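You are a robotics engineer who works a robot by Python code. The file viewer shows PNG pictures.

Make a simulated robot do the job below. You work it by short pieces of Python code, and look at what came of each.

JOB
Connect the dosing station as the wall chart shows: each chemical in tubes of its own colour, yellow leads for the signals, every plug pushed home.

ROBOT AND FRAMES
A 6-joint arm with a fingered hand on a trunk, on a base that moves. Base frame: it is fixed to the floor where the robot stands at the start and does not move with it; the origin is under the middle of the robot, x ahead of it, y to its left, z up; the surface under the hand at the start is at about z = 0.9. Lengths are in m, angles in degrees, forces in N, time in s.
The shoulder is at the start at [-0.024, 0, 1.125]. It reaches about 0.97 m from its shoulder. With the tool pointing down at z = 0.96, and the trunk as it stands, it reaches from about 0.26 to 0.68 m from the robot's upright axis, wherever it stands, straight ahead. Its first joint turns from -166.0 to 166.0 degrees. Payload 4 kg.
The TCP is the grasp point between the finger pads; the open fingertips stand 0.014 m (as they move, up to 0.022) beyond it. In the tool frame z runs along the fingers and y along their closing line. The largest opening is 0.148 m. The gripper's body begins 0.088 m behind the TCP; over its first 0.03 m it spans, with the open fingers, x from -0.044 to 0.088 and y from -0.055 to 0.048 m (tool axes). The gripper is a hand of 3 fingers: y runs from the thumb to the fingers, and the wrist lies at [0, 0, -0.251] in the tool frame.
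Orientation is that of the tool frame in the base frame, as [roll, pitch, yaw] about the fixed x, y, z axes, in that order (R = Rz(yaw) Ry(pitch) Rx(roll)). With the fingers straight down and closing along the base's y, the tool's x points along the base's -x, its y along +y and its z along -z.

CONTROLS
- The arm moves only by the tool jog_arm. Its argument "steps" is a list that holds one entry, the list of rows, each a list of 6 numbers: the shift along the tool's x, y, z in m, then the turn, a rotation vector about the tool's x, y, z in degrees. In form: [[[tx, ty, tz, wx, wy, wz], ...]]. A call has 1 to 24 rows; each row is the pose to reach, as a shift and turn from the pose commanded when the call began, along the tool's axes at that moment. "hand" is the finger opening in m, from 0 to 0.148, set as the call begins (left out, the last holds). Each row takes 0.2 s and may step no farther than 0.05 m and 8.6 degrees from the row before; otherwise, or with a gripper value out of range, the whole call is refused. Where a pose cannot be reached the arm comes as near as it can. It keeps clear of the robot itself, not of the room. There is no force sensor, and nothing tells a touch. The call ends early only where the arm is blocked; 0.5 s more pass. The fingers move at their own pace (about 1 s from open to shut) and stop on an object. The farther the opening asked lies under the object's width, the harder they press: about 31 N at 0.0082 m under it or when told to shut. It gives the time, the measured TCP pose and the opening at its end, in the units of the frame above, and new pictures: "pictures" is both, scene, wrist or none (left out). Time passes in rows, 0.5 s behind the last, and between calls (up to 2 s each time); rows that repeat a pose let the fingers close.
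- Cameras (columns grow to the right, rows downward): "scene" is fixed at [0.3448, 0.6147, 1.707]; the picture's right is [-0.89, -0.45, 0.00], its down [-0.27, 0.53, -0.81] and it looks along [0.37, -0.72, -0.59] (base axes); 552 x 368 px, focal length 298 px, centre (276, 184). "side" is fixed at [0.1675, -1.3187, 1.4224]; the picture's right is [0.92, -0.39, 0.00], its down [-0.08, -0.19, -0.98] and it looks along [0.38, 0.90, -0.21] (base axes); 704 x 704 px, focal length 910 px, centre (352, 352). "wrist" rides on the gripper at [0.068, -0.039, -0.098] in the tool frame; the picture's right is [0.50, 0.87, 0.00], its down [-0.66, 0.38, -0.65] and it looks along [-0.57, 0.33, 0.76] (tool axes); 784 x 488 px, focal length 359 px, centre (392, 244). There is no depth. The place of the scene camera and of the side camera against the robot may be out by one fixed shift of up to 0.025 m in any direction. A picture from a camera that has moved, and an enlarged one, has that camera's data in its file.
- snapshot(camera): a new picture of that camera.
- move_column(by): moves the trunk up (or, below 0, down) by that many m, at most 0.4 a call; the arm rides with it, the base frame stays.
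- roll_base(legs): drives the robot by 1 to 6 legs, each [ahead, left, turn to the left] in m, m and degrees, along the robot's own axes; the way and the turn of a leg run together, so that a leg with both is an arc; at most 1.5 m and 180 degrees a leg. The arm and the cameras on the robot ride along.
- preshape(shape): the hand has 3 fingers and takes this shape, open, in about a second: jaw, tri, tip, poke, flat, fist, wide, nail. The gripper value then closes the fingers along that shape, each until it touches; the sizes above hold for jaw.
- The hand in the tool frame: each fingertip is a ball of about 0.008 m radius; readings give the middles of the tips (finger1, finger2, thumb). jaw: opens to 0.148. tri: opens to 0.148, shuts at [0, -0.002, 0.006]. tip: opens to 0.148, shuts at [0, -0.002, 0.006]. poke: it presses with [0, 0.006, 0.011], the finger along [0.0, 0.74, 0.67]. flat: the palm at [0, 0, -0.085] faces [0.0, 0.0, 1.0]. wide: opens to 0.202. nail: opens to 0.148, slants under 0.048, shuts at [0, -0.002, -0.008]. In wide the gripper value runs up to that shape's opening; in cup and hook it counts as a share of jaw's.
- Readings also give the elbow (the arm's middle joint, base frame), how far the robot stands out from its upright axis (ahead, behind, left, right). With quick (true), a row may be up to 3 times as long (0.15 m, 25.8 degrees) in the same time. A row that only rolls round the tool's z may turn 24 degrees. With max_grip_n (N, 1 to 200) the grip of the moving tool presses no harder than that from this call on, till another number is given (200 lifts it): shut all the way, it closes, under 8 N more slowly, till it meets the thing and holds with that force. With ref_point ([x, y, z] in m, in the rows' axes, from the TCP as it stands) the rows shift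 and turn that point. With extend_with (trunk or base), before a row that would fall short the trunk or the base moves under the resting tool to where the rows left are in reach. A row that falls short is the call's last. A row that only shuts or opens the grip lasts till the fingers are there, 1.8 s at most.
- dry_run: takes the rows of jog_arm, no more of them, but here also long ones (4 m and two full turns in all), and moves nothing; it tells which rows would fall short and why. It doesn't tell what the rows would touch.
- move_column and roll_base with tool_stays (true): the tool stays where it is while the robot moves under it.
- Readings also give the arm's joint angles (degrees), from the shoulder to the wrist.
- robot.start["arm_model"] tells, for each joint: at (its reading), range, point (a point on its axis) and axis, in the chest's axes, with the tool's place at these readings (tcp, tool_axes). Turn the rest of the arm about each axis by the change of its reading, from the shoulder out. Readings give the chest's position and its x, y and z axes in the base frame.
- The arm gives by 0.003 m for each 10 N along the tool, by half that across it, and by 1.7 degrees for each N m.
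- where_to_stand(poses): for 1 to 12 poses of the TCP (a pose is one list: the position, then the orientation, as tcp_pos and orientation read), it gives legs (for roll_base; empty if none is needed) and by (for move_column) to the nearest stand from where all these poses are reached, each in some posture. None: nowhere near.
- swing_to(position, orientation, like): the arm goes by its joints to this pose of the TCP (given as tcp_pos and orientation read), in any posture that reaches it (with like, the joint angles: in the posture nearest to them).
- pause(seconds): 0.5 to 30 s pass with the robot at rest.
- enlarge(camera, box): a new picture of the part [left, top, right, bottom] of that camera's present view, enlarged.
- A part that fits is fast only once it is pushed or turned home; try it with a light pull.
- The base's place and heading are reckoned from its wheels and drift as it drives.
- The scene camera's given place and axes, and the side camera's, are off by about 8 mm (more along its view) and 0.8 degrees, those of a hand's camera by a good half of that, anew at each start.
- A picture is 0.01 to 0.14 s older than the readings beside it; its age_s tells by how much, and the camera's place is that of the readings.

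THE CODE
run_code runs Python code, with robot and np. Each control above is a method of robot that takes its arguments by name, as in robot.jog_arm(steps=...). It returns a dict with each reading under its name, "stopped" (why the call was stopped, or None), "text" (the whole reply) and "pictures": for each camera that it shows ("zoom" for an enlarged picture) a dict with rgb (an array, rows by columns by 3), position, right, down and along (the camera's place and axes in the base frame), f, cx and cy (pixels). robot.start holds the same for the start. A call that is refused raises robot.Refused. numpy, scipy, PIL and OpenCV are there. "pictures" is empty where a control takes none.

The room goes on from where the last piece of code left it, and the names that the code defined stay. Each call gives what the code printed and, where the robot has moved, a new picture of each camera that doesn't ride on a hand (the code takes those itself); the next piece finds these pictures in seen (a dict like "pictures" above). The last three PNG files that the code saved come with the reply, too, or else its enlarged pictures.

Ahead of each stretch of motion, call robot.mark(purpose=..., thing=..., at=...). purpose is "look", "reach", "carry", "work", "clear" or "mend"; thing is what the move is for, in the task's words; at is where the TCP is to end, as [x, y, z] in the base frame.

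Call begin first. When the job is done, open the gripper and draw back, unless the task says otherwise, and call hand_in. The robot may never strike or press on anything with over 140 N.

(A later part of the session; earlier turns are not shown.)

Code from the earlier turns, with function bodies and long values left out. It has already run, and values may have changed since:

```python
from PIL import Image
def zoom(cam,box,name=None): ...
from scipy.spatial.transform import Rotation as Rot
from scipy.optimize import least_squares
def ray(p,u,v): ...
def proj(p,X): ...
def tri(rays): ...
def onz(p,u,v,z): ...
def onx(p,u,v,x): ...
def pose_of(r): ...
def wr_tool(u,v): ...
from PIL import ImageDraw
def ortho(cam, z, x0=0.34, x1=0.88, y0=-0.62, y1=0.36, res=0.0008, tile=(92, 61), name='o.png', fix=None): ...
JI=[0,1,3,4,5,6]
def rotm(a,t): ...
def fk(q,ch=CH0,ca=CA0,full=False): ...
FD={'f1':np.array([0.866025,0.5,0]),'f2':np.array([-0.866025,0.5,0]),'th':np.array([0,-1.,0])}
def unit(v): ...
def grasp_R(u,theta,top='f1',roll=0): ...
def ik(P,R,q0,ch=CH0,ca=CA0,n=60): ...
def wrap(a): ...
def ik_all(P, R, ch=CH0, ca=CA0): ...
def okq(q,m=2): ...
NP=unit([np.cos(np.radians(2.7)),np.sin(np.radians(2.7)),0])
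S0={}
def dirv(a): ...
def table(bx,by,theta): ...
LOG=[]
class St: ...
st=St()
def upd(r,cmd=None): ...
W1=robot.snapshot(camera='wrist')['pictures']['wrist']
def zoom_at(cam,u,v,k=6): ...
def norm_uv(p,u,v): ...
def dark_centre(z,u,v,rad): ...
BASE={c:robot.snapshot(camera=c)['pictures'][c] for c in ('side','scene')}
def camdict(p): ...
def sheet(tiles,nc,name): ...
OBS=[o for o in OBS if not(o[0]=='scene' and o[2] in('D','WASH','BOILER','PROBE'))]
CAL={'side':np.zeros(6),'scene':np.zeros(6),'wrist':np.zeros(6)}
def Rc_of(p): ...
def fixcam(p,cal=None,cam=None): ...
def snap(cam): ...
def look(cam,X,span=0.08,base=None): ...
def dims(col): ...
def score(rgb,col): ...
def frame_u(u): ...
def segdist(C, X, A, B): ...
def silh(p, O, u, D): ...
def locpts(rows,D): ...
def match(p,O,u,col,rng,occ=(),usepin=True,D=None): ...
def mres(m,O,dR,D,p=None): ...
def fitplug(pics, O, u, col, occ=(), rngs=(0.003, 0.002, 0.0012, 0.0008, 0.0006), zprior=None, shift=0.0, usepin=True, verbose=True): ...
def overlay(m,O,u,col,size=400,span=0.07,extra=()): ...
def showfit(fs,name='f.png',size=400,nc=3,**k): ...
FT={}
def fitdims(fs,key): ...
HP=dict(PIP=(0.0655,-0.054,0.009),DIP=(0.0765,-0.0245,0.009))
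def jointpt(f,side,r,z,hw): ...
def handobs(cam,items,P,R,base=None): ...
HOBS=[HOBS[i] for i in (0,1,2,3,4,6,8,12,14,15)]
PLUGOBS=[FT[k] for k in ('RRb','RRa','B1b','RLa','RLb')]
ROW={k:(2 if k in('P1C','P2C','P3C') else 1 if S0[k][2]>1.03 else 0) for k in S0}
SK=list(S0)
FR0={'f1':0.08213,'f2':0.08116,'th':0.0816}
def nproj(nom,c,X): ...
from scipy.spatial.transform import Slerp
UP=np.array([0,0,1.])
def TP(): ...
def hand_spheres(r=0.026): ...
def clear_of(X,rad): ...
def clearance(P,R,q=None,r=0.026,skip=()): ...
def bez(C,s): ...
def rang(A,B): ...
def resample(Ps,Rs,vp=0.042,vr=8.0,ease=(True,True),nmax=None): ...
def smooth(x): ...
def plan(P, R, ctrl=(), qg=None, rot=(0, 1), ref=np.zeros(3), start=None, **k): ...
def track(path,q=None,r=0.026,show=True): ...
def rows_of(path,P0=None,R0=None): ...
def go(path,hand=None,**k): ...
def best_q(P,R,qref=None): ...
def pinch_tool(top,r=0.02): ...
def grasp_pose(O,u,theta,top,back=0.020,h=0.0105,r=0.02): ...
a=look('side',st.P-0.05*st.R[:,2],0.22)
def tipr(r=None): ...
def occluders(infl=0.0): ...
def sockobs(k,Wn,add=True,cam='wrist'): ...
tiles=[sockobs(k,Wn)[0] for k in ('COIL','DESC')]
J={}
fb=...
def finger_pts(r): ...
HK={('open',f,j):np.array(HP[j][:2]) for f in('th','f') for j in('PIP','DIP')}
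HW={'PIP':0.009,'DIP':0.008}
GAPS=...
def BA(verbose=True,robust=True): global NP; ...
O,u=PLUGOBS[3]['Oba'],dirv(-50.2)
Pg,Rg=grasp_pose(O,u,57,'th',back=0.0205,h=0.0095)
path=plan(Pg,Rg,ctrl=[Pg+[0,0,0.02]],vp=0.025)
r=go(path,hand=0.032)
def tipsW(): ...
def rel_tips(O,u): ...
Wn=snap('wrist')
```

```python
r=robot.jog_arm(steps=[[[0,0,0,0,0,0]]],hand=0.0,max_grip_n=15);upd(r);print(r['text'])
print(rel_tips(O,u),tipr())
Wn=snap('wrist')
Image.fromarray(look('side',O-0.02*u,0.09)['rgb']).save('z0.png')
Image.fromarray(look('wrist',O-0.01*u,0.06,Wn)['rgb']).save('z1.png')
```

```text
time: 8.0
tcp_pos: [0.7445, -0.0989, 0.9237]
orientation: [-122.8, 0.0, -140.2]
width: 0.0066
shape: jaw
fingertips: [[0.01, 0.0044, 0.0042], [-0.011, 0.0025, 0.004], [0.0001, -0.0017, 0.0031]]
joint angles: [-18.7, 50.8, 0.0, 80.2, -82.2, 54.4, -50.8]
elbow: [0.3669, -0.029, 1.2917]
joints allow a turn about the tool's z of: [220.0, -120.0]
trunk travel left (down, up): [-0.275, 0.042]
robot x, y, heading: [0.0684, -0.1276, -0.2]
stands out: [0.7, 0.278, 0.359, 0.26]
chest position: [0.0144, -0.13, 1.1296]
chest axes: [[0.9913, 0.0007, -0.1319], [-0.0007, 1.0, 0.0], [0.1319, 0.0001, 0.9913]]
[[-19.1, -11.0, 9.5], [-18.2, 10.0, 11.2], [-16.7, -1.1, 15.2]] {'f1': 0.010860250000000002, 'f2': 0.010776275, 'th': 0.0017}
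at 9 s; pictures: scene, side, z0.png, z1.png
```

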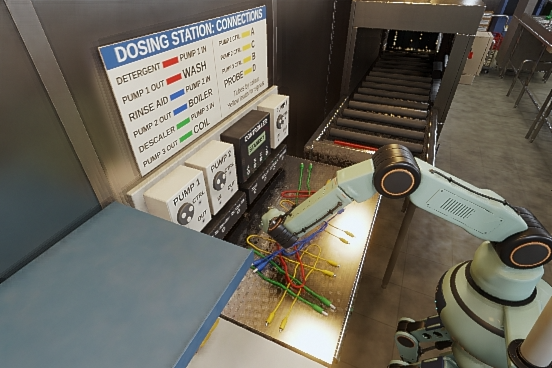

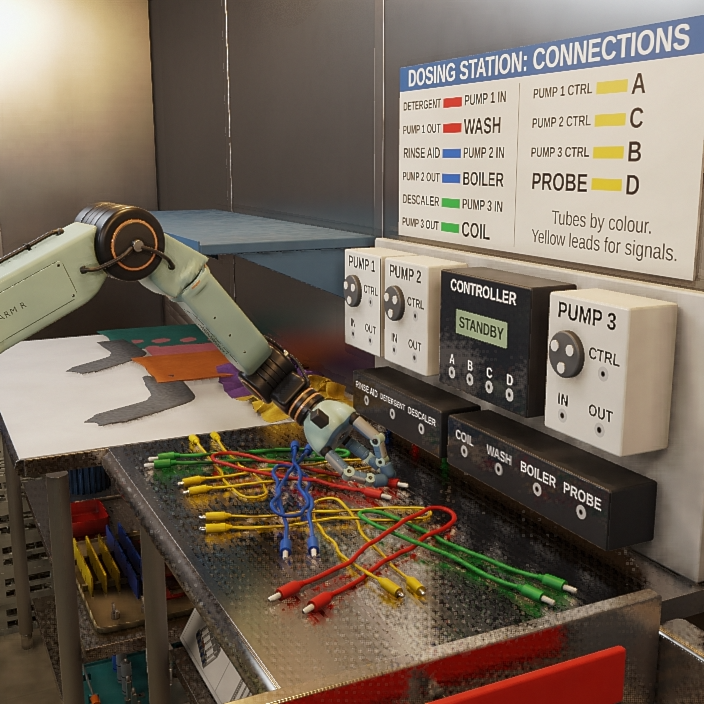

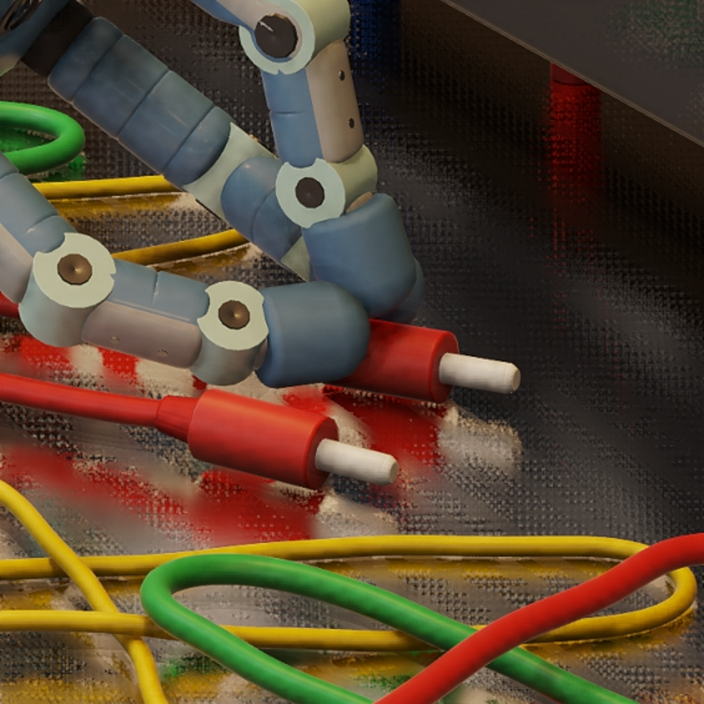

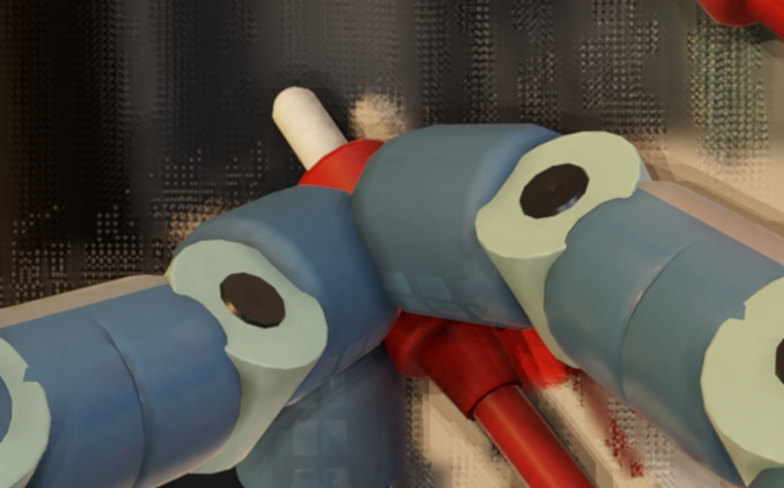

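```python
fa=fitplug([look('side',O,0.08),look('wrist',O,0.06,Wn)],O,u,'r',occ=occluders(),rngs=(0.002,0.0012,0.0008),shift=[0.0003,0.0007],zprior=(0.908,0.0005,0.02))
O,u=fa['O'],unit([fa['u'][0],fa['u'][1],0])
robot.mark(purpose='mend',thing='red tube plug for DETERGENT',at=Pg.tolist())
Pg,Rg=grasp_pose(O,u,52,'th',back=0.021,h=0.0075,r=0.018)
path=[(st.P+[0,0,0.001],st.R)]+plan(Pg,Rg,vp=0.02,vr=6)
r=go(path,hand=0.029);print(r['fingertips'],rel_tips(O,u))
Image.fromarray(look('side',O-0.02*u,0.09)['rgb']).save('z0.png')
```

```text
fit [ 0.7586 -0.1145  0.9079] [ 0.6377 -0.7703  0.005 ] az -50.4 el 0.3 [('side', 41, 0.07), ('wrist', 22, 0.13)] shift mm [ 0.05 -0.11  0.59 -0.11]
 t 10.4 tcp [ 0.7446 -0.0991  0.9199] err mm [-1.2 -0.2  1.6] deg 0.16 w 0.0293 q [-17.5  50.1  78.8 -75.6  50.9 -57.2] stopped None
[[0.0196, 0.0096, 0.0043], [-0.0182, 0.0095, 0.0056], [0.0002, -0.0224, 0.0055]] [[-23.3, -20.6, 1.7], [-22.3, 17.2, 1.1], [-2.6, -1.2, 26.2]]
at 10 s; pictures: scene, side, z0.png
```

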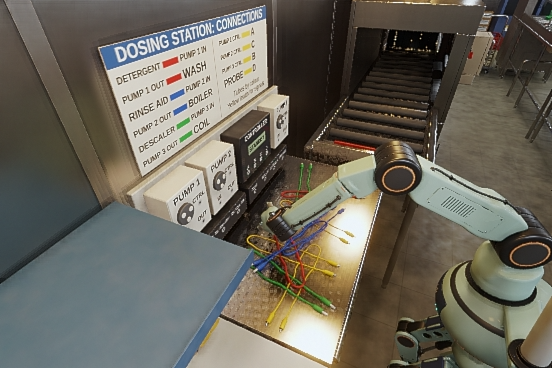

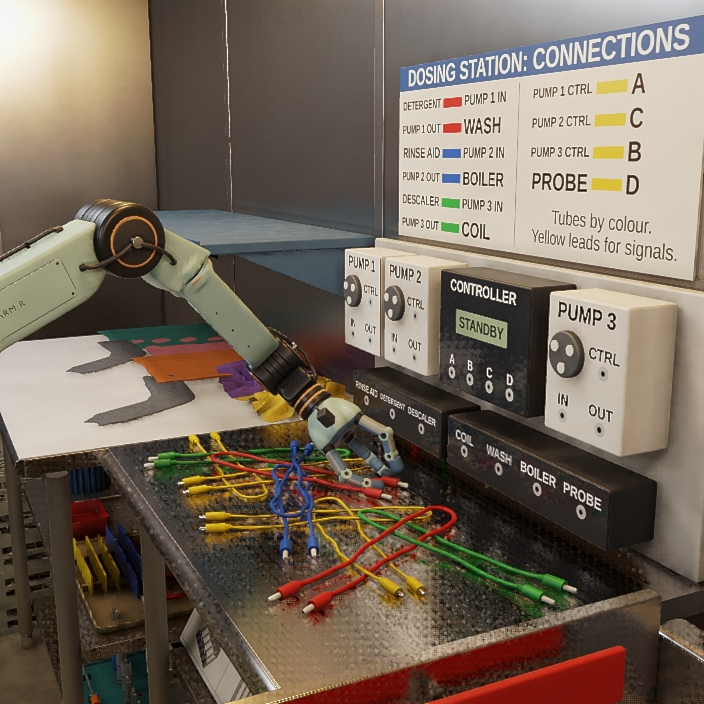

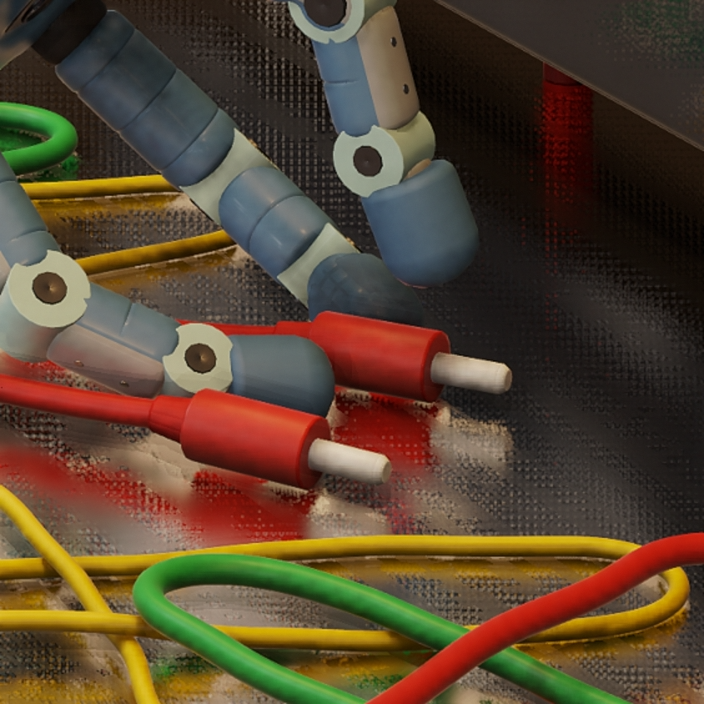

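```python
r=robot.jog_arm(steps=[[[0,0,0,0,0,0]]],hand=0.014,max_grip_n=15);upd(r);print(r['time'],r['tcp_pos'],r['width'],r['fingertips'])
print(rel_tips(O,u),tipr())
Wn=snap('wrist')
Image.fromarray(look('side',O-0.02*u,0.09)['rgb']).save('z0.png')
Image.fromarray(look('wrist',O-0.01*u,0.06,Wn)['rgb']).save('z1.png')
```

```text
11.9 [0.7445, -0.0988, 0.9163] 0.0171 [[0.0118, 0.0035, 0.0033], [-0.0131, 0.0037, 0.0034], [-0.0001, -0.0088, 0.0019]]
[[-20.6, -12.7, 3.6], [-20.7, 12.2, 3.4], [-14.2, -0.8, 14.1]] {'f1': 0.011969095, 'f2': 0.013194927500000002, 'th': 0.0088}
at 12 s; pictures: scene, side, z0.png, z1.png
```

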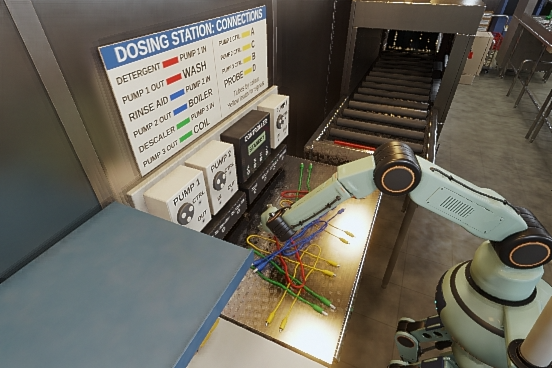

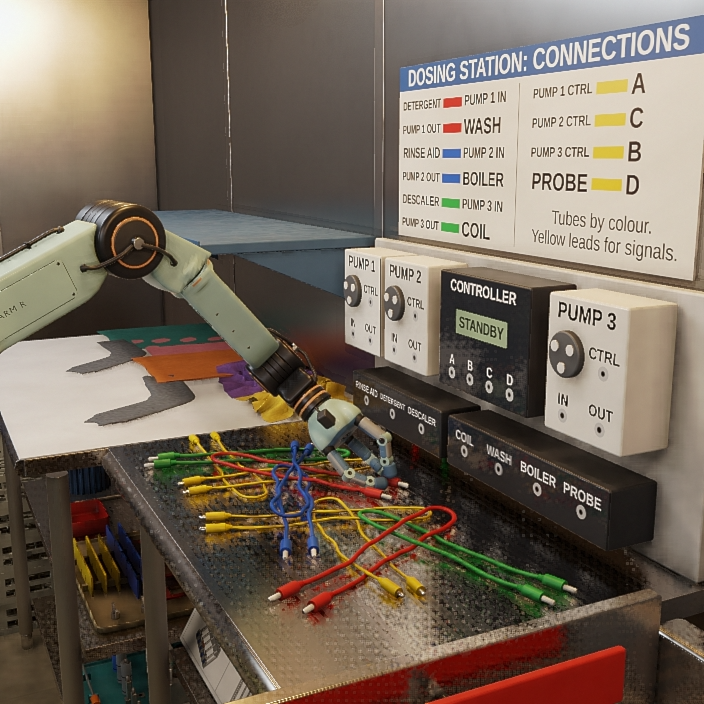

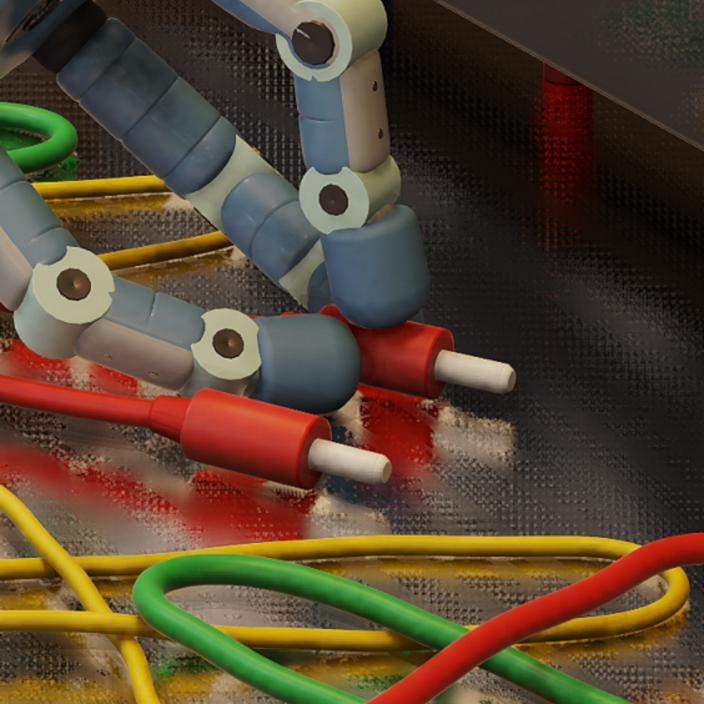

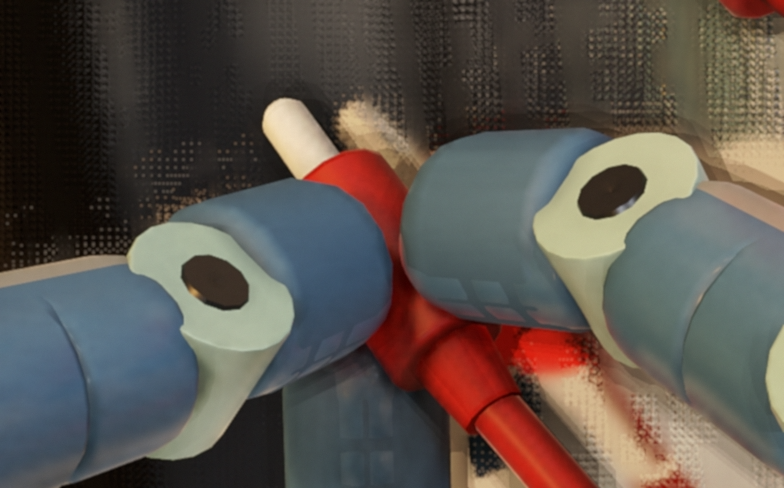

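```python
Ot,ut=st.R.T@(O-st.P),st.R.T@u
robot.mark(purpose='carry',thing='red tube plug to DETERGENT',at=(S0['DET']-0.02*NP+[0,0,0.008]).tolist())
path=[(st.P+[0,0,z],st.R) for z in (0.006,0.016,0.028,0.035)]
r=go(path);print(r['fingertips'])
def inhand(Ot,ut,col,cams=('wrist','side','scene'),rngs=(0.003,0.002,0.0012,0.0008,0.0006),shift=None,name='f0.png',extra=()):
    O=st.P+st.R@Ot;u=st.R@ut;Wn=snap('wrist');st.Wn=Wn
    pics=[look(c,O-0.004*u,0.075,Wn if c=='wrist' else None) for c in cams]
    sh=shift or [{'wrist':0.0002,'side':0.0007,'scene':0.001}[c] for c in cams]
    f=fitplug(pics,O,u,col,occ=occluders(),rngs=rngs,shift=sh)
    f['Ot']=st.R.T@(f['O']-st.P);f['ut']=st.R.T@f['u'];print(' in hand',f['Ot'],f['ut'],'phi %.1f'%np.degrees(np.arccos(f['ut'][2])),'tips',rel_tips(f['O'],f['u']))
    showfit([f],name,nc=len(cams),size=480 if len(cams)<3 else 420,extra=extra);return f
f=inhand(Ot,ut,'r',cams=('wrist','side'))
```

```text
t 13.2 tcp [ 0.7465 -0.0995  0.9511] err mm [ 2.  -0.7 -0.2] deg 0.1 w 0.0177 q [-17.5  46.7  79.2 -73.2  51.6 -60.9] stopped None
[[0.0119, 0.0046, 0.0037], [-0.0126, 0.0053, 0.0052], [-0.0001, -0.0106, 0.0019]]
 fit [ 0.7609 -0.1158  0.9444] [ 0.633  -0.774   0.0188] az -50.7 el 1.1 [('wrist', 24, 0.07), ('side', 38, 0.1)] shift mm [ 0.07 -0.01  0.6  -0.68]
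 in hand [-0.0006 -0.0081  0.0212] [ 0.0073 -0.6331  0.7741] phi 39.3 tips [[-21.5, -12.7, 1.2], [-21.0, 11.8, -0.2], [-13.4, -0.7, 14.1]]
at 13 s; pictures: scene, side, f0.png
```

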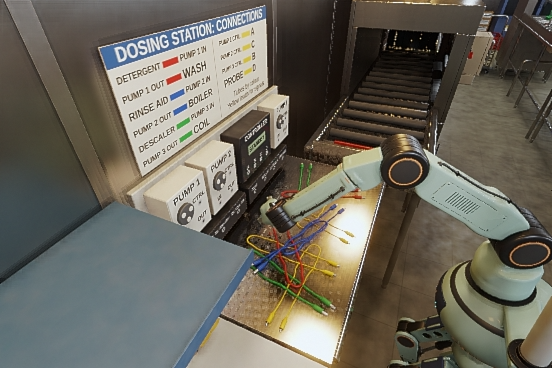

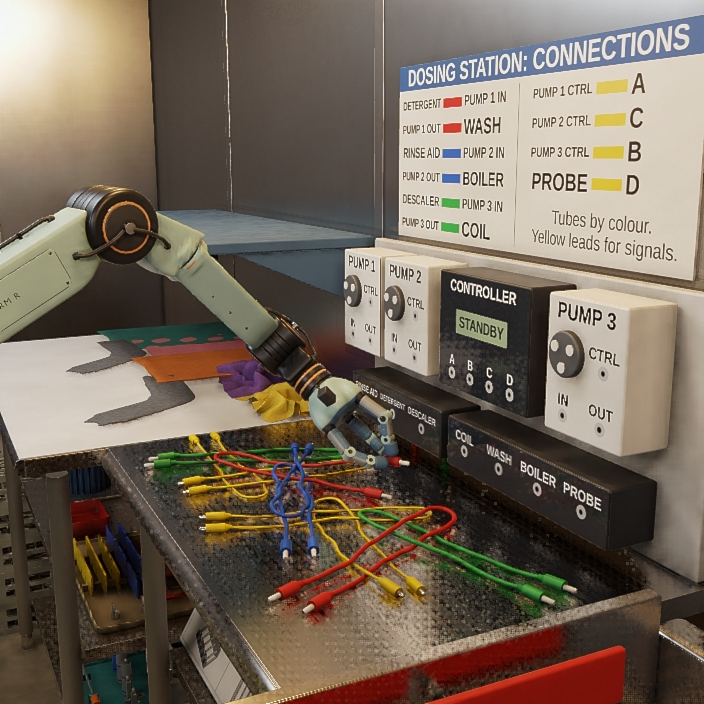

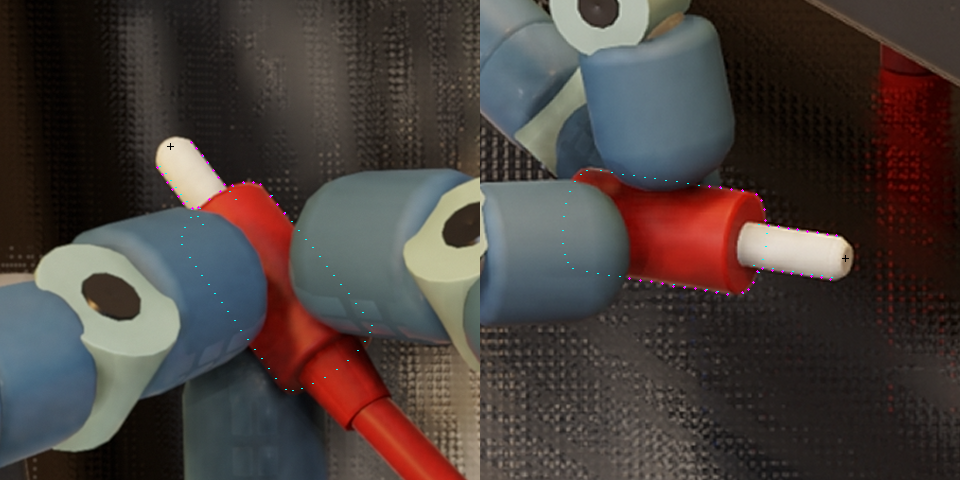

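```python
def ins_pose(k,Ot,ut,roll,gap):
    # roll>0: the hand comes from the left
    a=unit(ut);b=unit(np.array([0,0,1.])-a*a[2]);T=np.stack([a,b,np.cross(a,b)],1)
    w=-(UP*np.cos(np.radians(roll))+TP()*np.sin(np.radians(roll)));Wm=np.stack([NP,w,np.cross(NP,w)],1);R=Wm@T.T
    return S0[k]-gap*NP-R@Ot,R
def rolls(k,Ot,ut,rs=(-75,-60,-45,-30,-15,0,15,30,45,60,75),r=0.013):
    for ro in rs:
        P,R=ins_pose(k,Ot,ut,ro,0);qs=ik_all(P,R,st.ch,st.ca)
        print(ro,[str(np.round(q[JI]).astype(int))+('' if okq(q) else 'X') for q in qs],clearance(P,R,qs[0] if qs else None,r))
rolls('DET',f['Ot'],f['ut'])
```

```text
-75 ['[ -2  55  82 130  54 104]', '[ -2  55  82 -50 -54 -76]'] {'table': (0.0021, 'cam'), 'panel': (-0.0013, 'thtip')}
-60 ['[ -4  50  84 128  42  96]', '[ -4  50  84 -52 -42 -84]'] {'table': (0.0221, 'f1pip'), 'panel': (-0.0013, 'thtip')}
-45 ['[ -6  46  84 127  30  87]', '[ -6  46  84 -53 -30 -93]'] {'panel': (-0.0013, 'thtip')}
-30 ['[-10  44  84 132  16  73]', '[ -10   44   84  -48  -16 -107]'] {'panel': (-0.0013, 'thtip')}
-15 ['[ -14   43   82 -179    5   15]X', '[ -14   43   82    1   -5 -165]'] {'panel': (-0.0013, 'thtip')}
0 ['[-18  44  80 -96  13 -77]', '[-18  44  80  84 -13 103]'] {'panel': (-0.0013, 'thtip')}
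15 ['[-22  46  76 -88  26 -95]', '[-22  46  76  92 -26  85]'] {'panel': (-0.0013, 'thtip')}
30 ['[ -25   50   72  -88   38 -105]', '[-25  50  72  92 -38  75]'] {'panel': (-0.0013, 'thtip')}
45 ['[ -28   55   67  -91   49 -114]', '[-28  55  67  89 -49  66]'] {'panel': (-0.0013, 'thtip')}
60 ['[ -30   61   62  -95   59 -122]', '[-30  61  62  85 -59  58]'] {'table': (0.0235, 'f2pip'), 'panel': (-0.0013, 'thtip')}
75 ['[ -31   67   56 -101   68 -130]', '[-31  67  56  79 -68  50]'] {'table': (0.0158, 'f2pip'), 'panel': (-0.0013, 'thtip')}
at 13 s; pictures: none, as the robot has not moved
```

```python
Ot,ut=f['Ot'],f['ut']
P,R=ins_pose('DET',Ot,ut,15,0.028);qg=best_q(P,R)
Oend=P+R@Ot
path=plan(P,R,ctrl=[f['O']+[0,0.01,0.03],Oend-0.03*NP],qg=qg,ref=Ot,rot=(0,0.9));track(path,r=0.013)
r=go(path);print(r['fingertips'])
f=inhand(Ot,ut,'r',extra=[S0['DET']])
im,z,uv=sockobs('DET',st.Wn,add=False);im.save('s.png');Image.fromarray(st.Wn['rgb']).save('w0.png')
```

```text
rows 9 q end [-23.  43.  84. -95.  26. -86.] min|J6| 26 bad [] clear {'panel': (0.0267, 'thtip', 8)}
 t 17.8 tcp [0.781  0.0634 0.973 ] err mm [-2.3  0.5  0.3] deg 0.27 w 0.0167 q [-22.6  42.7  84.3 -95.7  26.3 -85.4] stopped None
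[[0.0119, 0.0046, 0.0037], [-0.0132, 0.0051, 0.0041], [0.0002, -0.0089, 0.003]]
 fit [0.8019 0.0651 0.9653] [0.9948 0.089  0.0506] az 5.1 el 2.9 [('wrist', 21, 0.1), ('side', 29, 0.07), ('scene', 24, 0.1)] shift mm [ 0.02 -0.04 -0.48 -0.2  -0.52  0.36]
 in hand [-0.0024 -0.0077  0.0209] [-0.0102 -0.6777  0.7352] phi 42.7 tips [[-21.1, -12.9, 6.3], [-20.9, 11.2, -1.0], [-12.4, 1.1, 13.2]]
 sock DET off mm [-0.69  0.82]
at 18 s; pictures: scene, side, f0.png, s.png, w0.png
```

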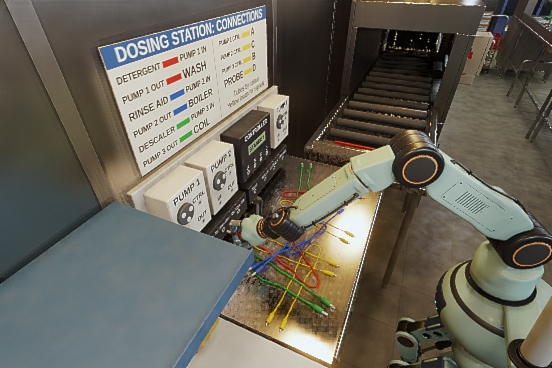

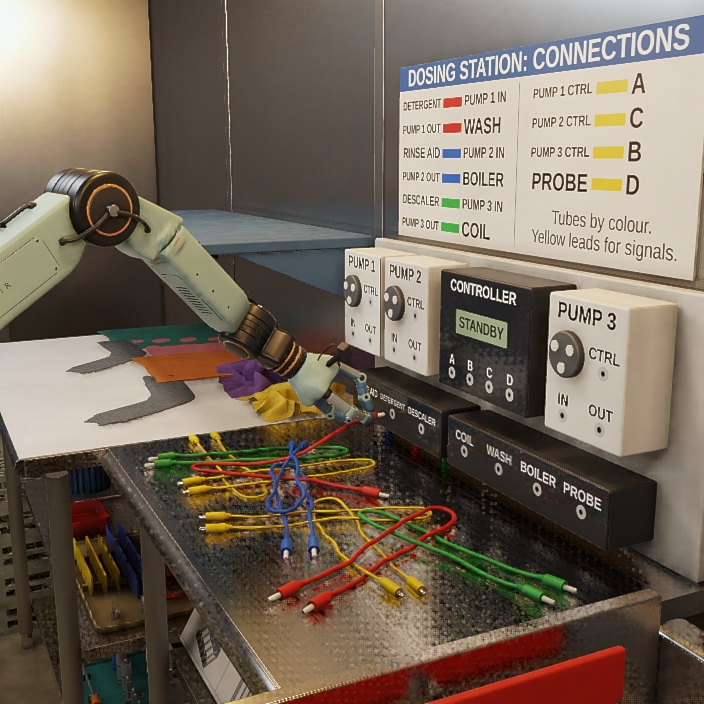

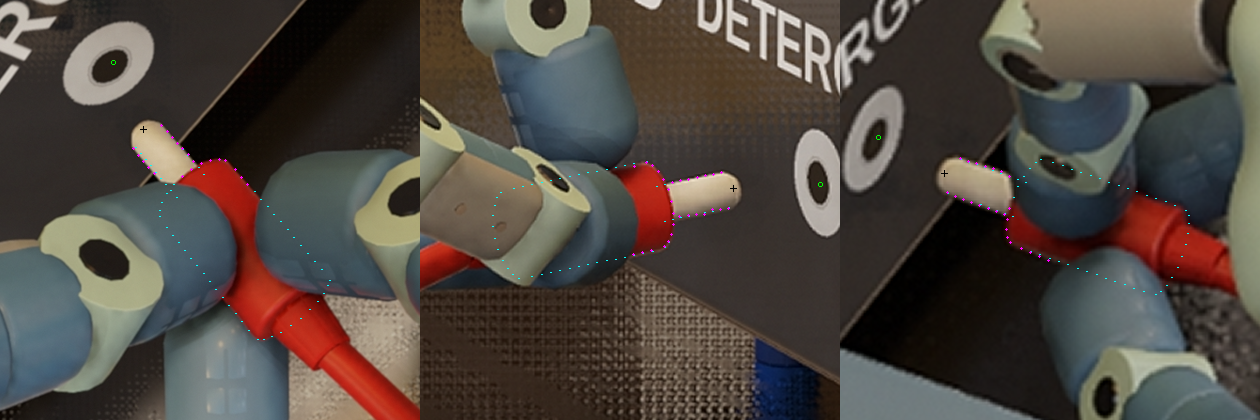

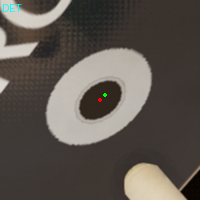

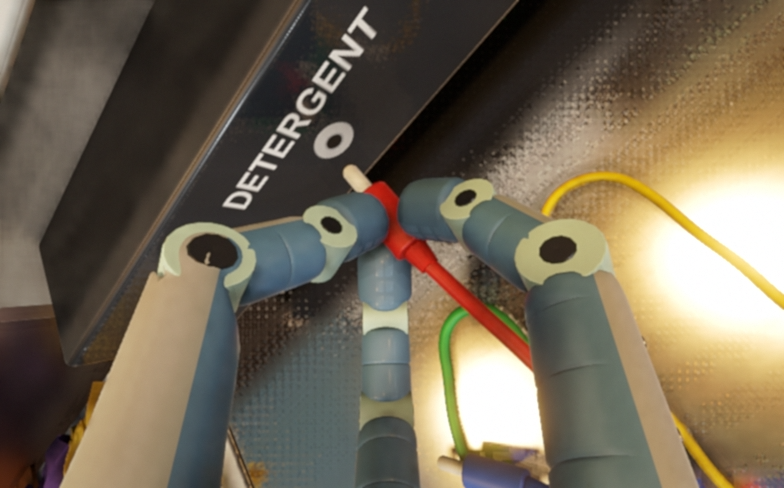

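```python
def PF(): return np.stack([NP,TP(),UP],1)
def anchor(p,X,uvn):
    # shift the camera so that X falls on the measured place
    q=dict(p);d=X-p['position'];zz=d@p['along'];e=np.array([d@p['right'],d@p['down']])-np.array(uvn)*zz
    q['position']=p['position']+e[0]*p['right']+e[1]*p['down'];return q
def relm(k,Ot,ut,col,cams=('wrist','side','scene'),rngs=(0.003,0.002,0.0012,0.0008,0.0006),wsock=True,name='f0.png',addobs=True,usepin=True):
    O=st.P+st.R@Ot;u=st.R@ut;Wn=snap('wrist');st.Wn=Wn;pics=[];sh=[];ims=[]
    for c in cams:
        p=look(c,O-0.002*u,0.075,Wn if c=='wrist' else None);s=0.0003
        if c=='wrist':
            s=0.0009
            if wsock:
                kk=k if wsock is True else wsock
                im,z,uv=sockobs(kk,Wn,add=False);ims.append(im);n=norm_uv(z,*uv);q=anchor(p,S0[kk],n)
                if np.linalg.norm(q['position']-p['position'])<0.003:
                    p=q;s=0.0002 if kk==k else 0.0004
                    if addobs: OBS.append(('wrist',z['nom'],kk,n))
                else: print(' wrist socket rejected')
        else:
            o=[o for o in OBS if o[0]==c and o[2]==k]
            if o: p=anchor(p,S0[k],o[0][3]);s=0.0002 if c=='side' else 0.0004
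            else: s=0.0006
        pics.append(p);sh.append(s)
    f=fitplug(pics,O,u,col,occ=occluders(),rngs=rngs,shift=sh,usepin=usepin)
    f['Ot']=st.R.T@(f['O']-st.P);f['ut']=st.R.T@f['u'];up=PF().T@f['u']
    print(' front face rel mm',np.round(PF().T@(f['O']-S0[k])*1e3,2),'pin tip',np.round(PF().T@(f['O']+dims(col)['Lp']*f['u']-S0[k])*1e3,2),'yaw %.1f pitch %.1f'%tuple(np.degrees(np.arcsin(up[1:]))),'phi %.1f'%np.degrees(np.arccos(f['ut'][2])),'tips',rel_tips(f['O'],f['u']))
    tl=[overlay(m,f['O'],f['u'],col,420,extra=[S0[k]]) for m in f['ms']]
    for im in ims: tl[0].paste(im.resize((110,110)),(310,310))
    sheet(tl,len(tl),name);return f
def aligned(k,f,gap,frac=1.0):
    ax=np.cross(f['u'],NP);dR=rotm(ax,frac*np.arcsin(np.linalg.norm(ax))) if np.linalg.norm(ax)>1e-6 else np.eye(3);R=dR@st.R
    Lp=dims(f['col'])['Lp'];tip=f['Ot']+Lp*f['ut']
    return S0[k]+(Lp-gap)*NP-R@tip,R
f=relm('DET',f['Ot'],f['ut'],'r',name='f1.png')
robot.mark(purpose='work',thing='red tube plug into DETERGENT',at=aligned('DET',f,0)[0].tolist())
P,R=aligned('DET',f,0.019)
r=go([(st.P+(P-st.P)*0.6,Slerp([0,1],Rot.from_matrix([st.R,R]))(0.7).as_matrix()),(P,R)])
f=relm('DET',f['Ot'],f['ut'],'r')
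```

```text
sock DET off mm [-0.69  0.82]
 fit [0.8021 0.0642 0.9653] [0.994  0.0896 0.0628] az 5.2 el 3.6 [('wrist', 22, 0.07), ('side', 29, 0.05), ('scene', 24, 0.13)] shift mm [-0.01  0.04 -0.    0.03 -0.06 -0.22]
 front face rel mm [-30.74   1.42  -0.31] pin tip [-14.78   2.03   0.7 ] yaw 2.2 pitch 3.6 phi 43.4 tips [[-21.1, -11.9, 6.5], [-21.0, 12.1, -0.8], [-12.3, 2.1, 13.3]]
 t 19.0 tcp [0.7948 0.0613 0.9729] err mm [ 1.5 -2.1 -1.7] deg 0.47 w 0.016 q [ -22.4   45.    76.9  -76.8   28.1 -103.8] stopped None
 sock DET off mm [-0.95 -0.02]
 fit [0.8145 0.0619 0.965 ] [0.9988 0.0481 0.0045] az 2.8 el 0.3 [('wrist', 20, 0.07), ('side', 28, 0.08), ('scene', 19, 0.1)] shift mm [-0.09 -0.07 -0.09  0.07  0.11 -0.1 ]
 front face rel mm [-18.54  -1.46  -0.6 ] pin tip [-2.54 -1.53 -0.53] yaw -0.2 pitch 0.3 phi 43.6 tips [[-20.2, -12.7, 5.5], [-20.0, 11.3, -1.9], [-10.6, 1.6, 12.2]]
at 19 s; pictures: scene, side, f1.png, f0.png
```

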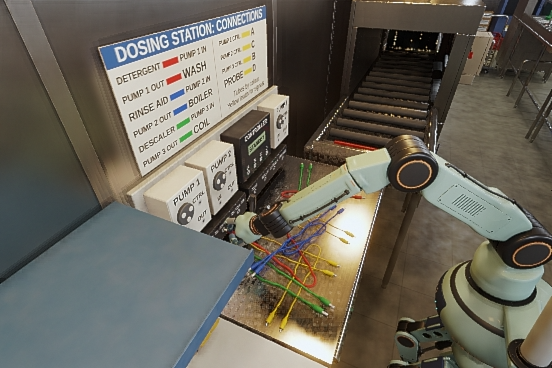

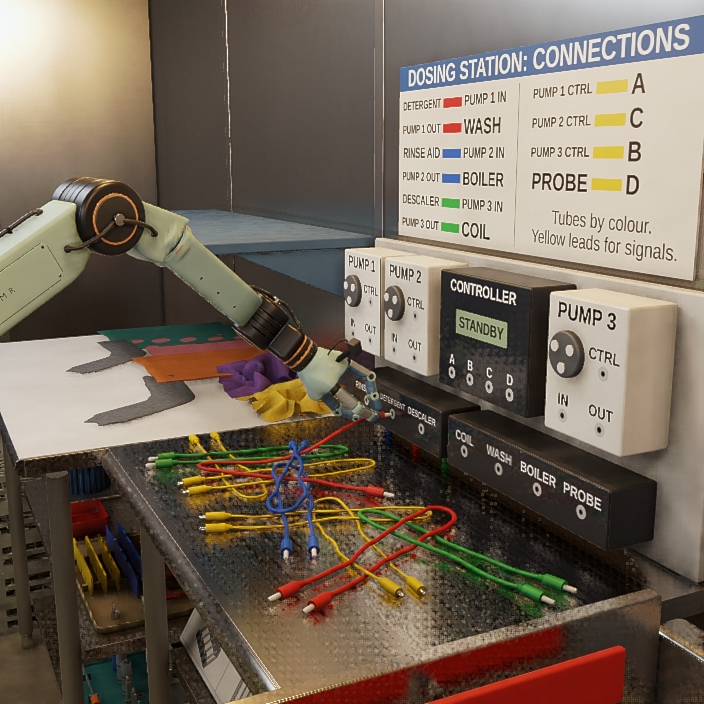

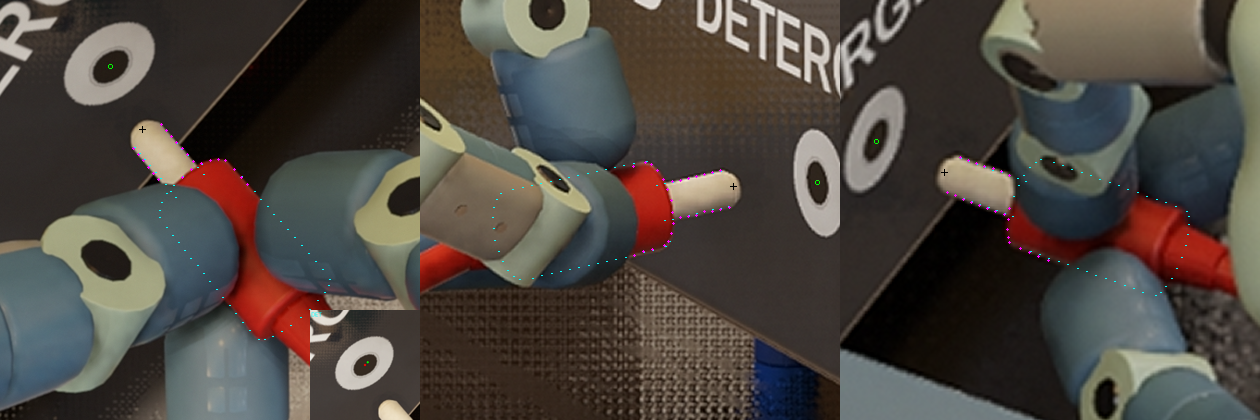

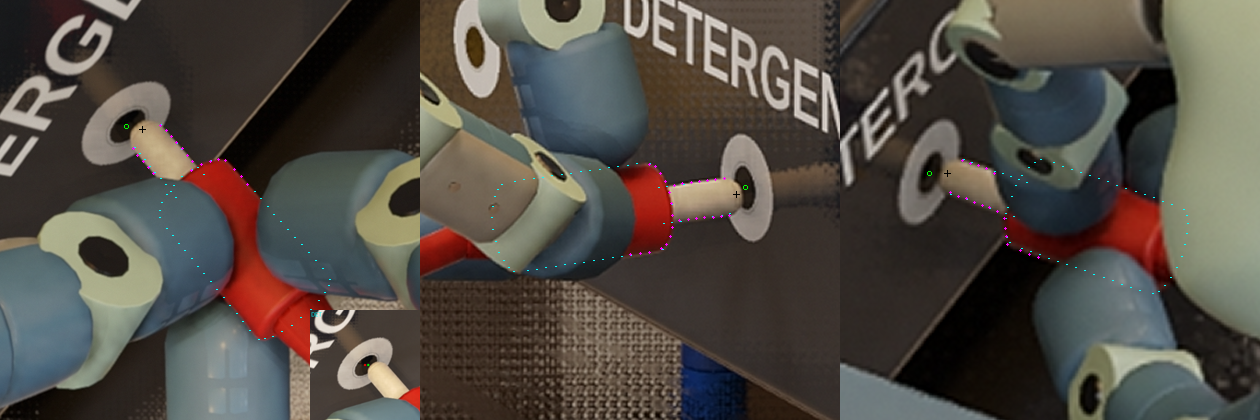

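```python
OBS.pop()
def rel(ds,R=None): return [(st.P+PF()@np.array(d)*1e-3,st.R if R is None else R) for d in ds]
r=go(rel([(0.5,1.6,0.5),(3,1.6,0.5),(6,1.6,0.5),(9,1.6,0.5)]))
f=relm('DET',f['Ot'],f['ut'],'r',wsock=False)
```

```text
t 20.3 tcp [0.8021 0.0664 0.9741] err mm [-1.6  3.   0.7] deg 0.1 w 0.0158 q [ -22.4   46.2   74.2  -74.2   28.4 -106.8] stopped None
 fit [0.8223 0.0645 0.9659] [ 1.     -0.0026  0.0059] az -0.2 el 0.3 [('wrist', 22, 0.06), ('side', 30, 0.09), ('scene', 16, 0.29)] shift mm [ 0.23 -0.19 -0.02 -0.   -0.06 -0.01]
 front face rel mm [-10.56   0.67   0.32] pin tip [ 5.42 -0.21  0.42] yaw -3.1 pitch 0.3 phi 42.9 tips [[-20.1, -11.2, 5.8], [-21.0, 12.7, -0.4], [-13.2, 2.6, 12.6]]
at 20 s; pictures: scene, side, f0.png
```

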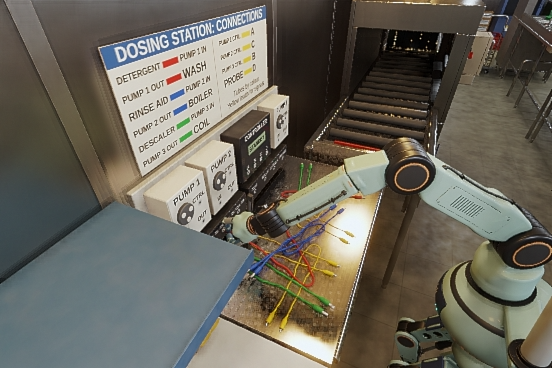

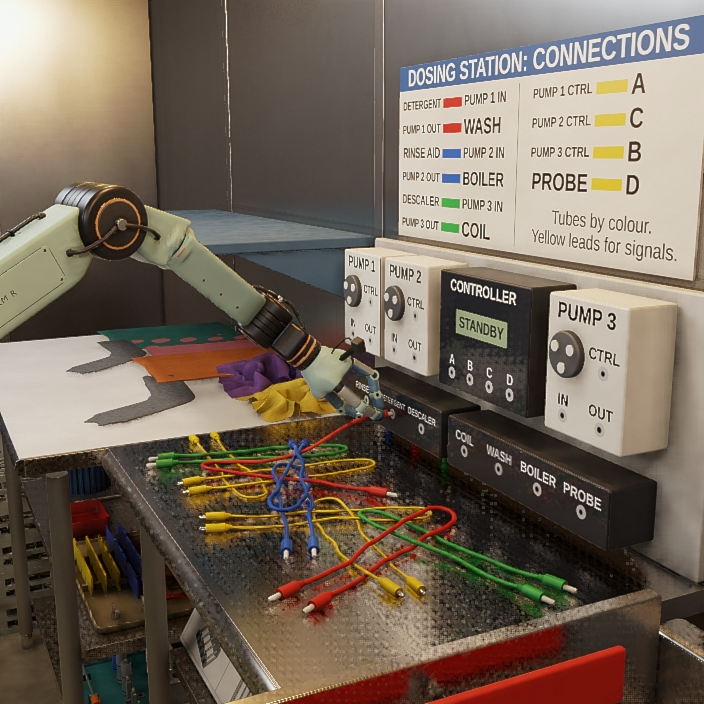

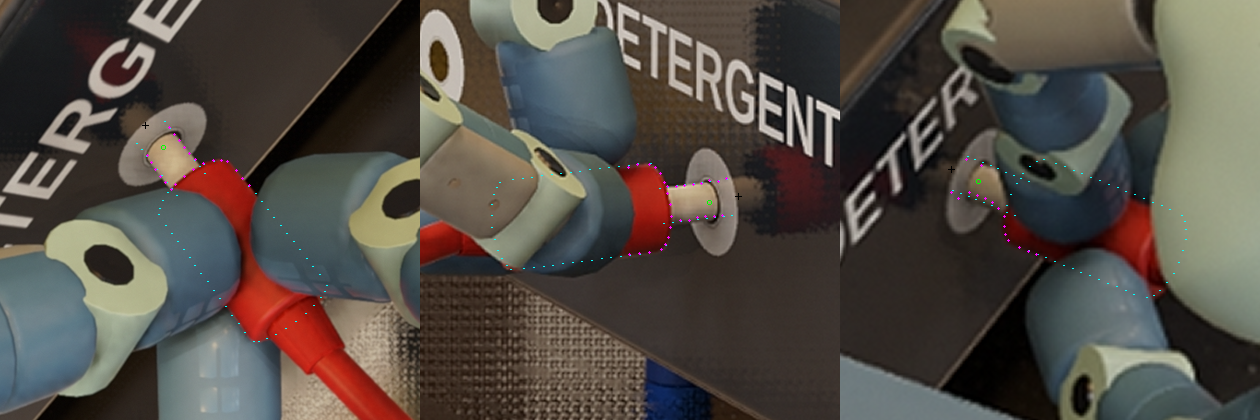

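```python
for l in LOG: print(l['time'],l['tcp_pos'],l['chest position'],l['robot x, y, heading'],np.round(fk(np.array(l['joint angles']),np.array(l['chest position']),np.array(l['chest axes']).T)[0]-l['tcp_pos'],4),l['chest axes'][0])
w=robot.snapshot(camera='wrist');print(w['text'],w['taken']);print(w['pictures']['wrist']['position'],st.Wn['nom']['position'])
f2=relm('DET',f['Ot'],f['ut'],'r',wsock=False)
```

```text
1.6 [0.491, -0.3316, 0.9871] [0.0167, -0.1323, 1.1293] [0.0685, -0.1278, -0.2] [0.0007 0.0004 0.0003] [0.9911, 0.0009, -0.1332]
4.6 [0.7368, -0.0839, 0.9579] [0.0147, -0.13, 1.1296] [0.0684, -0.1276, -0.2] [-0.0006 -0.0004 -0.0007] [0.9912, 0.0006, -0.1322]
5.7 [0.7446, -0.0988, 0.9221] [0.0146, -0.13, 1.1296] [0.0684, -0.1276, -0.2] [-0.0011 -0.0003  0.0006] [0.9912, 0.0006, -0.1322]
8.0 [0.7445, -0.0989, 0.9237] [0.0144, -0.13, 1.1296] [0.0684, -0.1276, -0.2] [-0.0007 -0.0001  0.0004] [0.9913, 0.0007, -0.1319]
10.4 [0.7446, -0.0991, 0.9199] [0.0138, -0.1302, 1.1281] [0.0684, -0.1276, -0.2] [-0.0008 -0.0008 -0.0032] [0.9913, 0.0006, -0.1317]
11.9 [0.7445, -0.0988, 0.9163] [0.0143, -0.1301, 1.1281] [0.0684, -0.1276, -0.2] [ 0.0001 -0.0005 -0.0007] [0.9912, 0.0006, -0.1322]
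13.2 [0.7465, -0.0995, 0.9511] [0.0148, -0.13, 1.1302] [0.0684, -0.1276, -0.2] [-0.0009 -0.0009  0.0007] [0.9912, 0.0006, -0.1323]
17.8 [0.781, 0.0634, 0.973] [0.0147, -0.1301, 1.1302] [0.0684, -0.1275, -0.2] [-0.0001 -0.0004 -0.0002] [0.9912, 0.0006, -0.1322]
19.0 [0.7948, 0.0613, 0.9729] [0.0147, -0.1301, 1.1302] [0.0684, -0.1276, -0.2] [-0.0005 -0.0004  0.0006] [0.9912, 0.0007, -0.1322]
20.3 [0.8021, 0.0664, 0.9741] [0.0153, -0.1303, 1.1285] [0.0683, -0.1276, -0.2] [ 0.0014 -0.002  -0.0009] [0.9913, 0.0007, -0.1318]
taken 
[0.7588 0.024  1.0843] [0.7588 0.024  1.0843]
 fit [0.8223 0.0645 0.9659] [ 1.     -0.0025  0.0045] az -0.1 el 0.3 [('wrist', 21, 0.06), ('side', 29, 0.08), ('scene', 16, 0.15)] shift mm [ 0.24 -0.18 -0.01 -0.01 -0.03  0.01]
 front face rel mm [-10.58   0.66   0.32] pin tip [ 5.4  -0.21  0.39] yaw -3.1 pitch 0.3 phi 42.8 tips [[-20.1, -11.2, 5.8], [-20.9, 12.7, -0.5], [-13.2, 2.6, 12.6]]
at 20 s; pictures: f0.png
```

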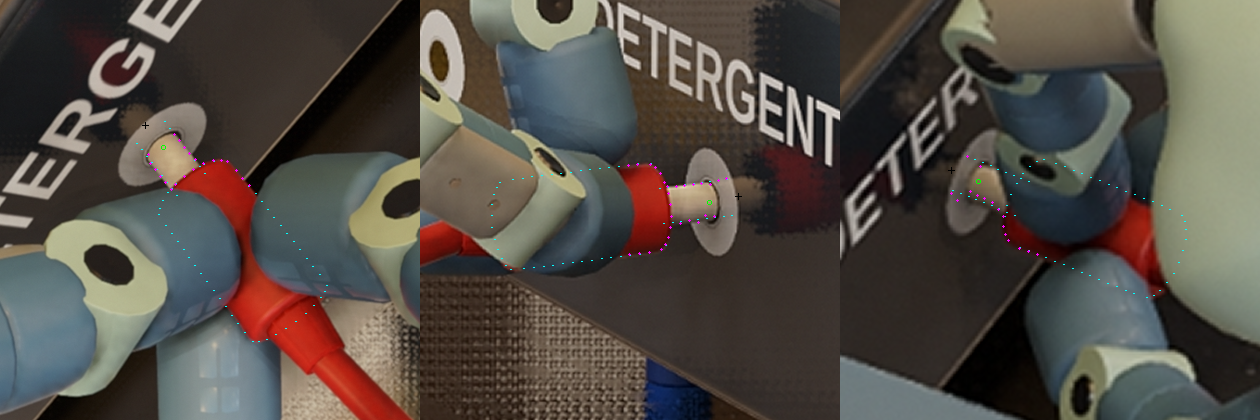

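```python
def upd(r,cmd=None):
    st.r=r;Pm,Rm=pose_of(r);st.q=np.array(r['joint angles'],float)
    st.ch=np.array(r['chest position']);st.ca=np.array(r['chest axes']).T
    Pf,Rf=fk(st.q,st.ch,st.ca);st.Pm=Pm;st.P=0.45*Pm+0.55*(Pf+FKB);st.R=Rm
    LOG.append({k:v for k,v in r.items() if k!='pictures'})
FKB=np.array([0.0004,0.0005,0.0])
r=go(rel([(3,-0.8,-0.2),(7,-1.2,-0.3),(11,-1.2,-0.3),(13,-1.2,-0.3)]));print(r['fingertips'])
f=relm('DET',f['Ot'],f['ut'],'r',wsock=False,usepin=False)
```

```text
t 21.5 tcp [0.8144 0.0654 0.9745] err mm [-0.7 -0.5  0.7] deg 0.1 w 0.0165 q [ -22.    47.7   70.8  -70.7   28.6 -110.9] stopped None
[[0.0109, 0.0041, 0.0029], [-0.0116, 0.004, 0.0028], [-0.0002, -0.0066, 0.0006]]
 fit [0.8303 0.0651 0.9651] [ 0.9974 -0.0156  0.0699] az -0.9 el 4.0 [('wrist', 0, None), ('side', 16, 0.03), ('scene', 0, None)] shift mm [-0.  0.  0. -0.  0.  0.]
 front face rel mm [-2.57  0.86 -0.48] pin tip [13.36 -0.22  0.64] yaw -3.9 pitch 4.0 phi 46.4 tips [[-15.4, -11.8, 8.6], [-16.9, 9.9, 2.7], [-10.0, 1.7, 14.2]]
at 22 s; pictures: scene, side, f0.png
```

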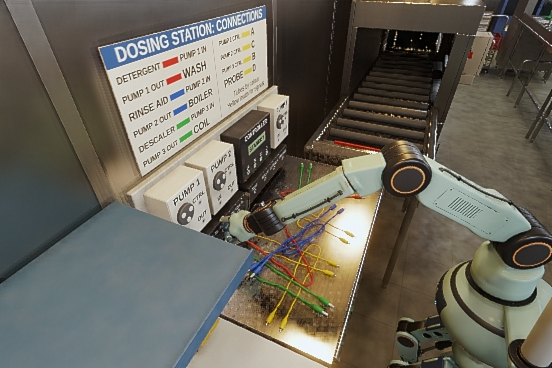

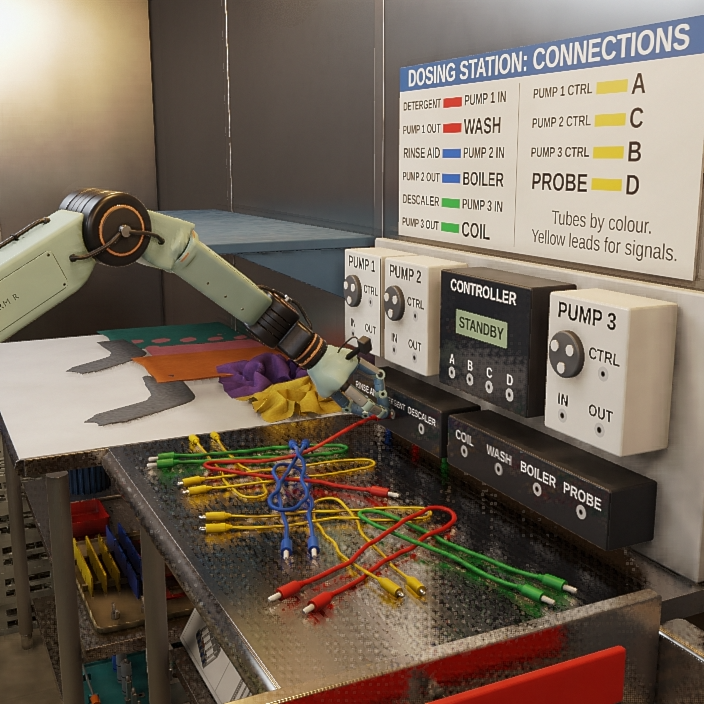

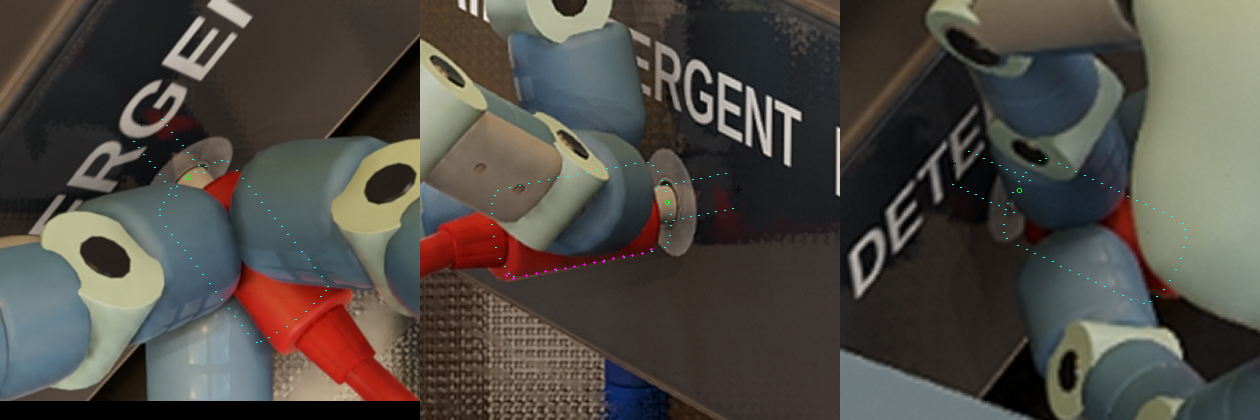

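```python
def axial_pose(k,gap,phi,s=0.019,roll=None):
    # hand round a plug that stands in socket k; keeps the present roll and finger arrangement
    z=st.R[:,2];w=unit(z-NP*(z@NP));znew=np.cos(np.radians(phi))*NP+np.sin(np.radians(phi))*w
    ax=np.cross(z,znew);R=rotm(ax,np.arcsin(np.linalg.norm(ax)))@st.R
    return S0[k]-(gap+s)*NP-R@np.array([0,0,0.004]),R
P,R=axial_pose('DET',0.0026,20,s=0.020)
print(P-st.P,clearance(P,R,best_q(P,R),0.021))
robot.mark(purpose='mend',thing='red tube plug into DETERGENT',at=P.tolist())
sl=Slerp([0,1],Rot.from_matrix([st.R,R]))
path=[(st.P+(P-st.P)*a-NP*b,sl(c).as_matrix()) for a,b,c in ((0.4,0.004,0.15),(0.7,0.004,0.42),(0.9,0.002,0.7),(1,0,0.92),(1,0,1))];track(path,r=0.021)
r=go(path,hand=0.025);print(r['fingertips'])
O=S0['DET']-0.003*NP
f=relm('DET',st.R.T@(O-st.P),st.R.T@NP,'r',wsock=False,usepin=False)
```

```text
[-0.0079 -0.002  -0.0075] {'panel': (0.0035, 'thtip')}
 rows 5 q end [ -21.   48.   88. -142.   41.  -41.] min|J6| 27 bad [] clear {'panel': (-0.0025, 'thtip', 0)}
 t 22.9 tcp [0.8101 0.0618 0.9662] err mm [ 3.5 -1.6 -0.7] deg 0.34 w 0.0268 q [ -20.8   48.6   87.9 -142.5   40.1  -41. ] stopped None
[[0.0175, 0.0095, 0.0067], [-0.0185, 0.0109, 0.0065], [-0.0002, -0.0208, 0.0062]]
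 fit [0.8271 0.0638 0.9653] [0.9972 0.0587 0.046 ] az 3.4 el 2.6 [('wrist', 35, 0.12), ('side', 24, 0.03), ('scene', 30, 0.11)] shift mm [ 1.55 -0.9  -0.07 -0.07 -0.08  0.01]
 front face rel mm [-5.79 -0.25 -0.35] pin tip [10.19 -0.14  0.39] yaw 0.4 pitch 2.6 phi 22.6 tips [[-14.6, -20.8, -4.6], [-15.3, 13.6, -15.2], [-3.4, 3.6, 17.9]]
at 23 s; pictures: scene, side, f0.png
```

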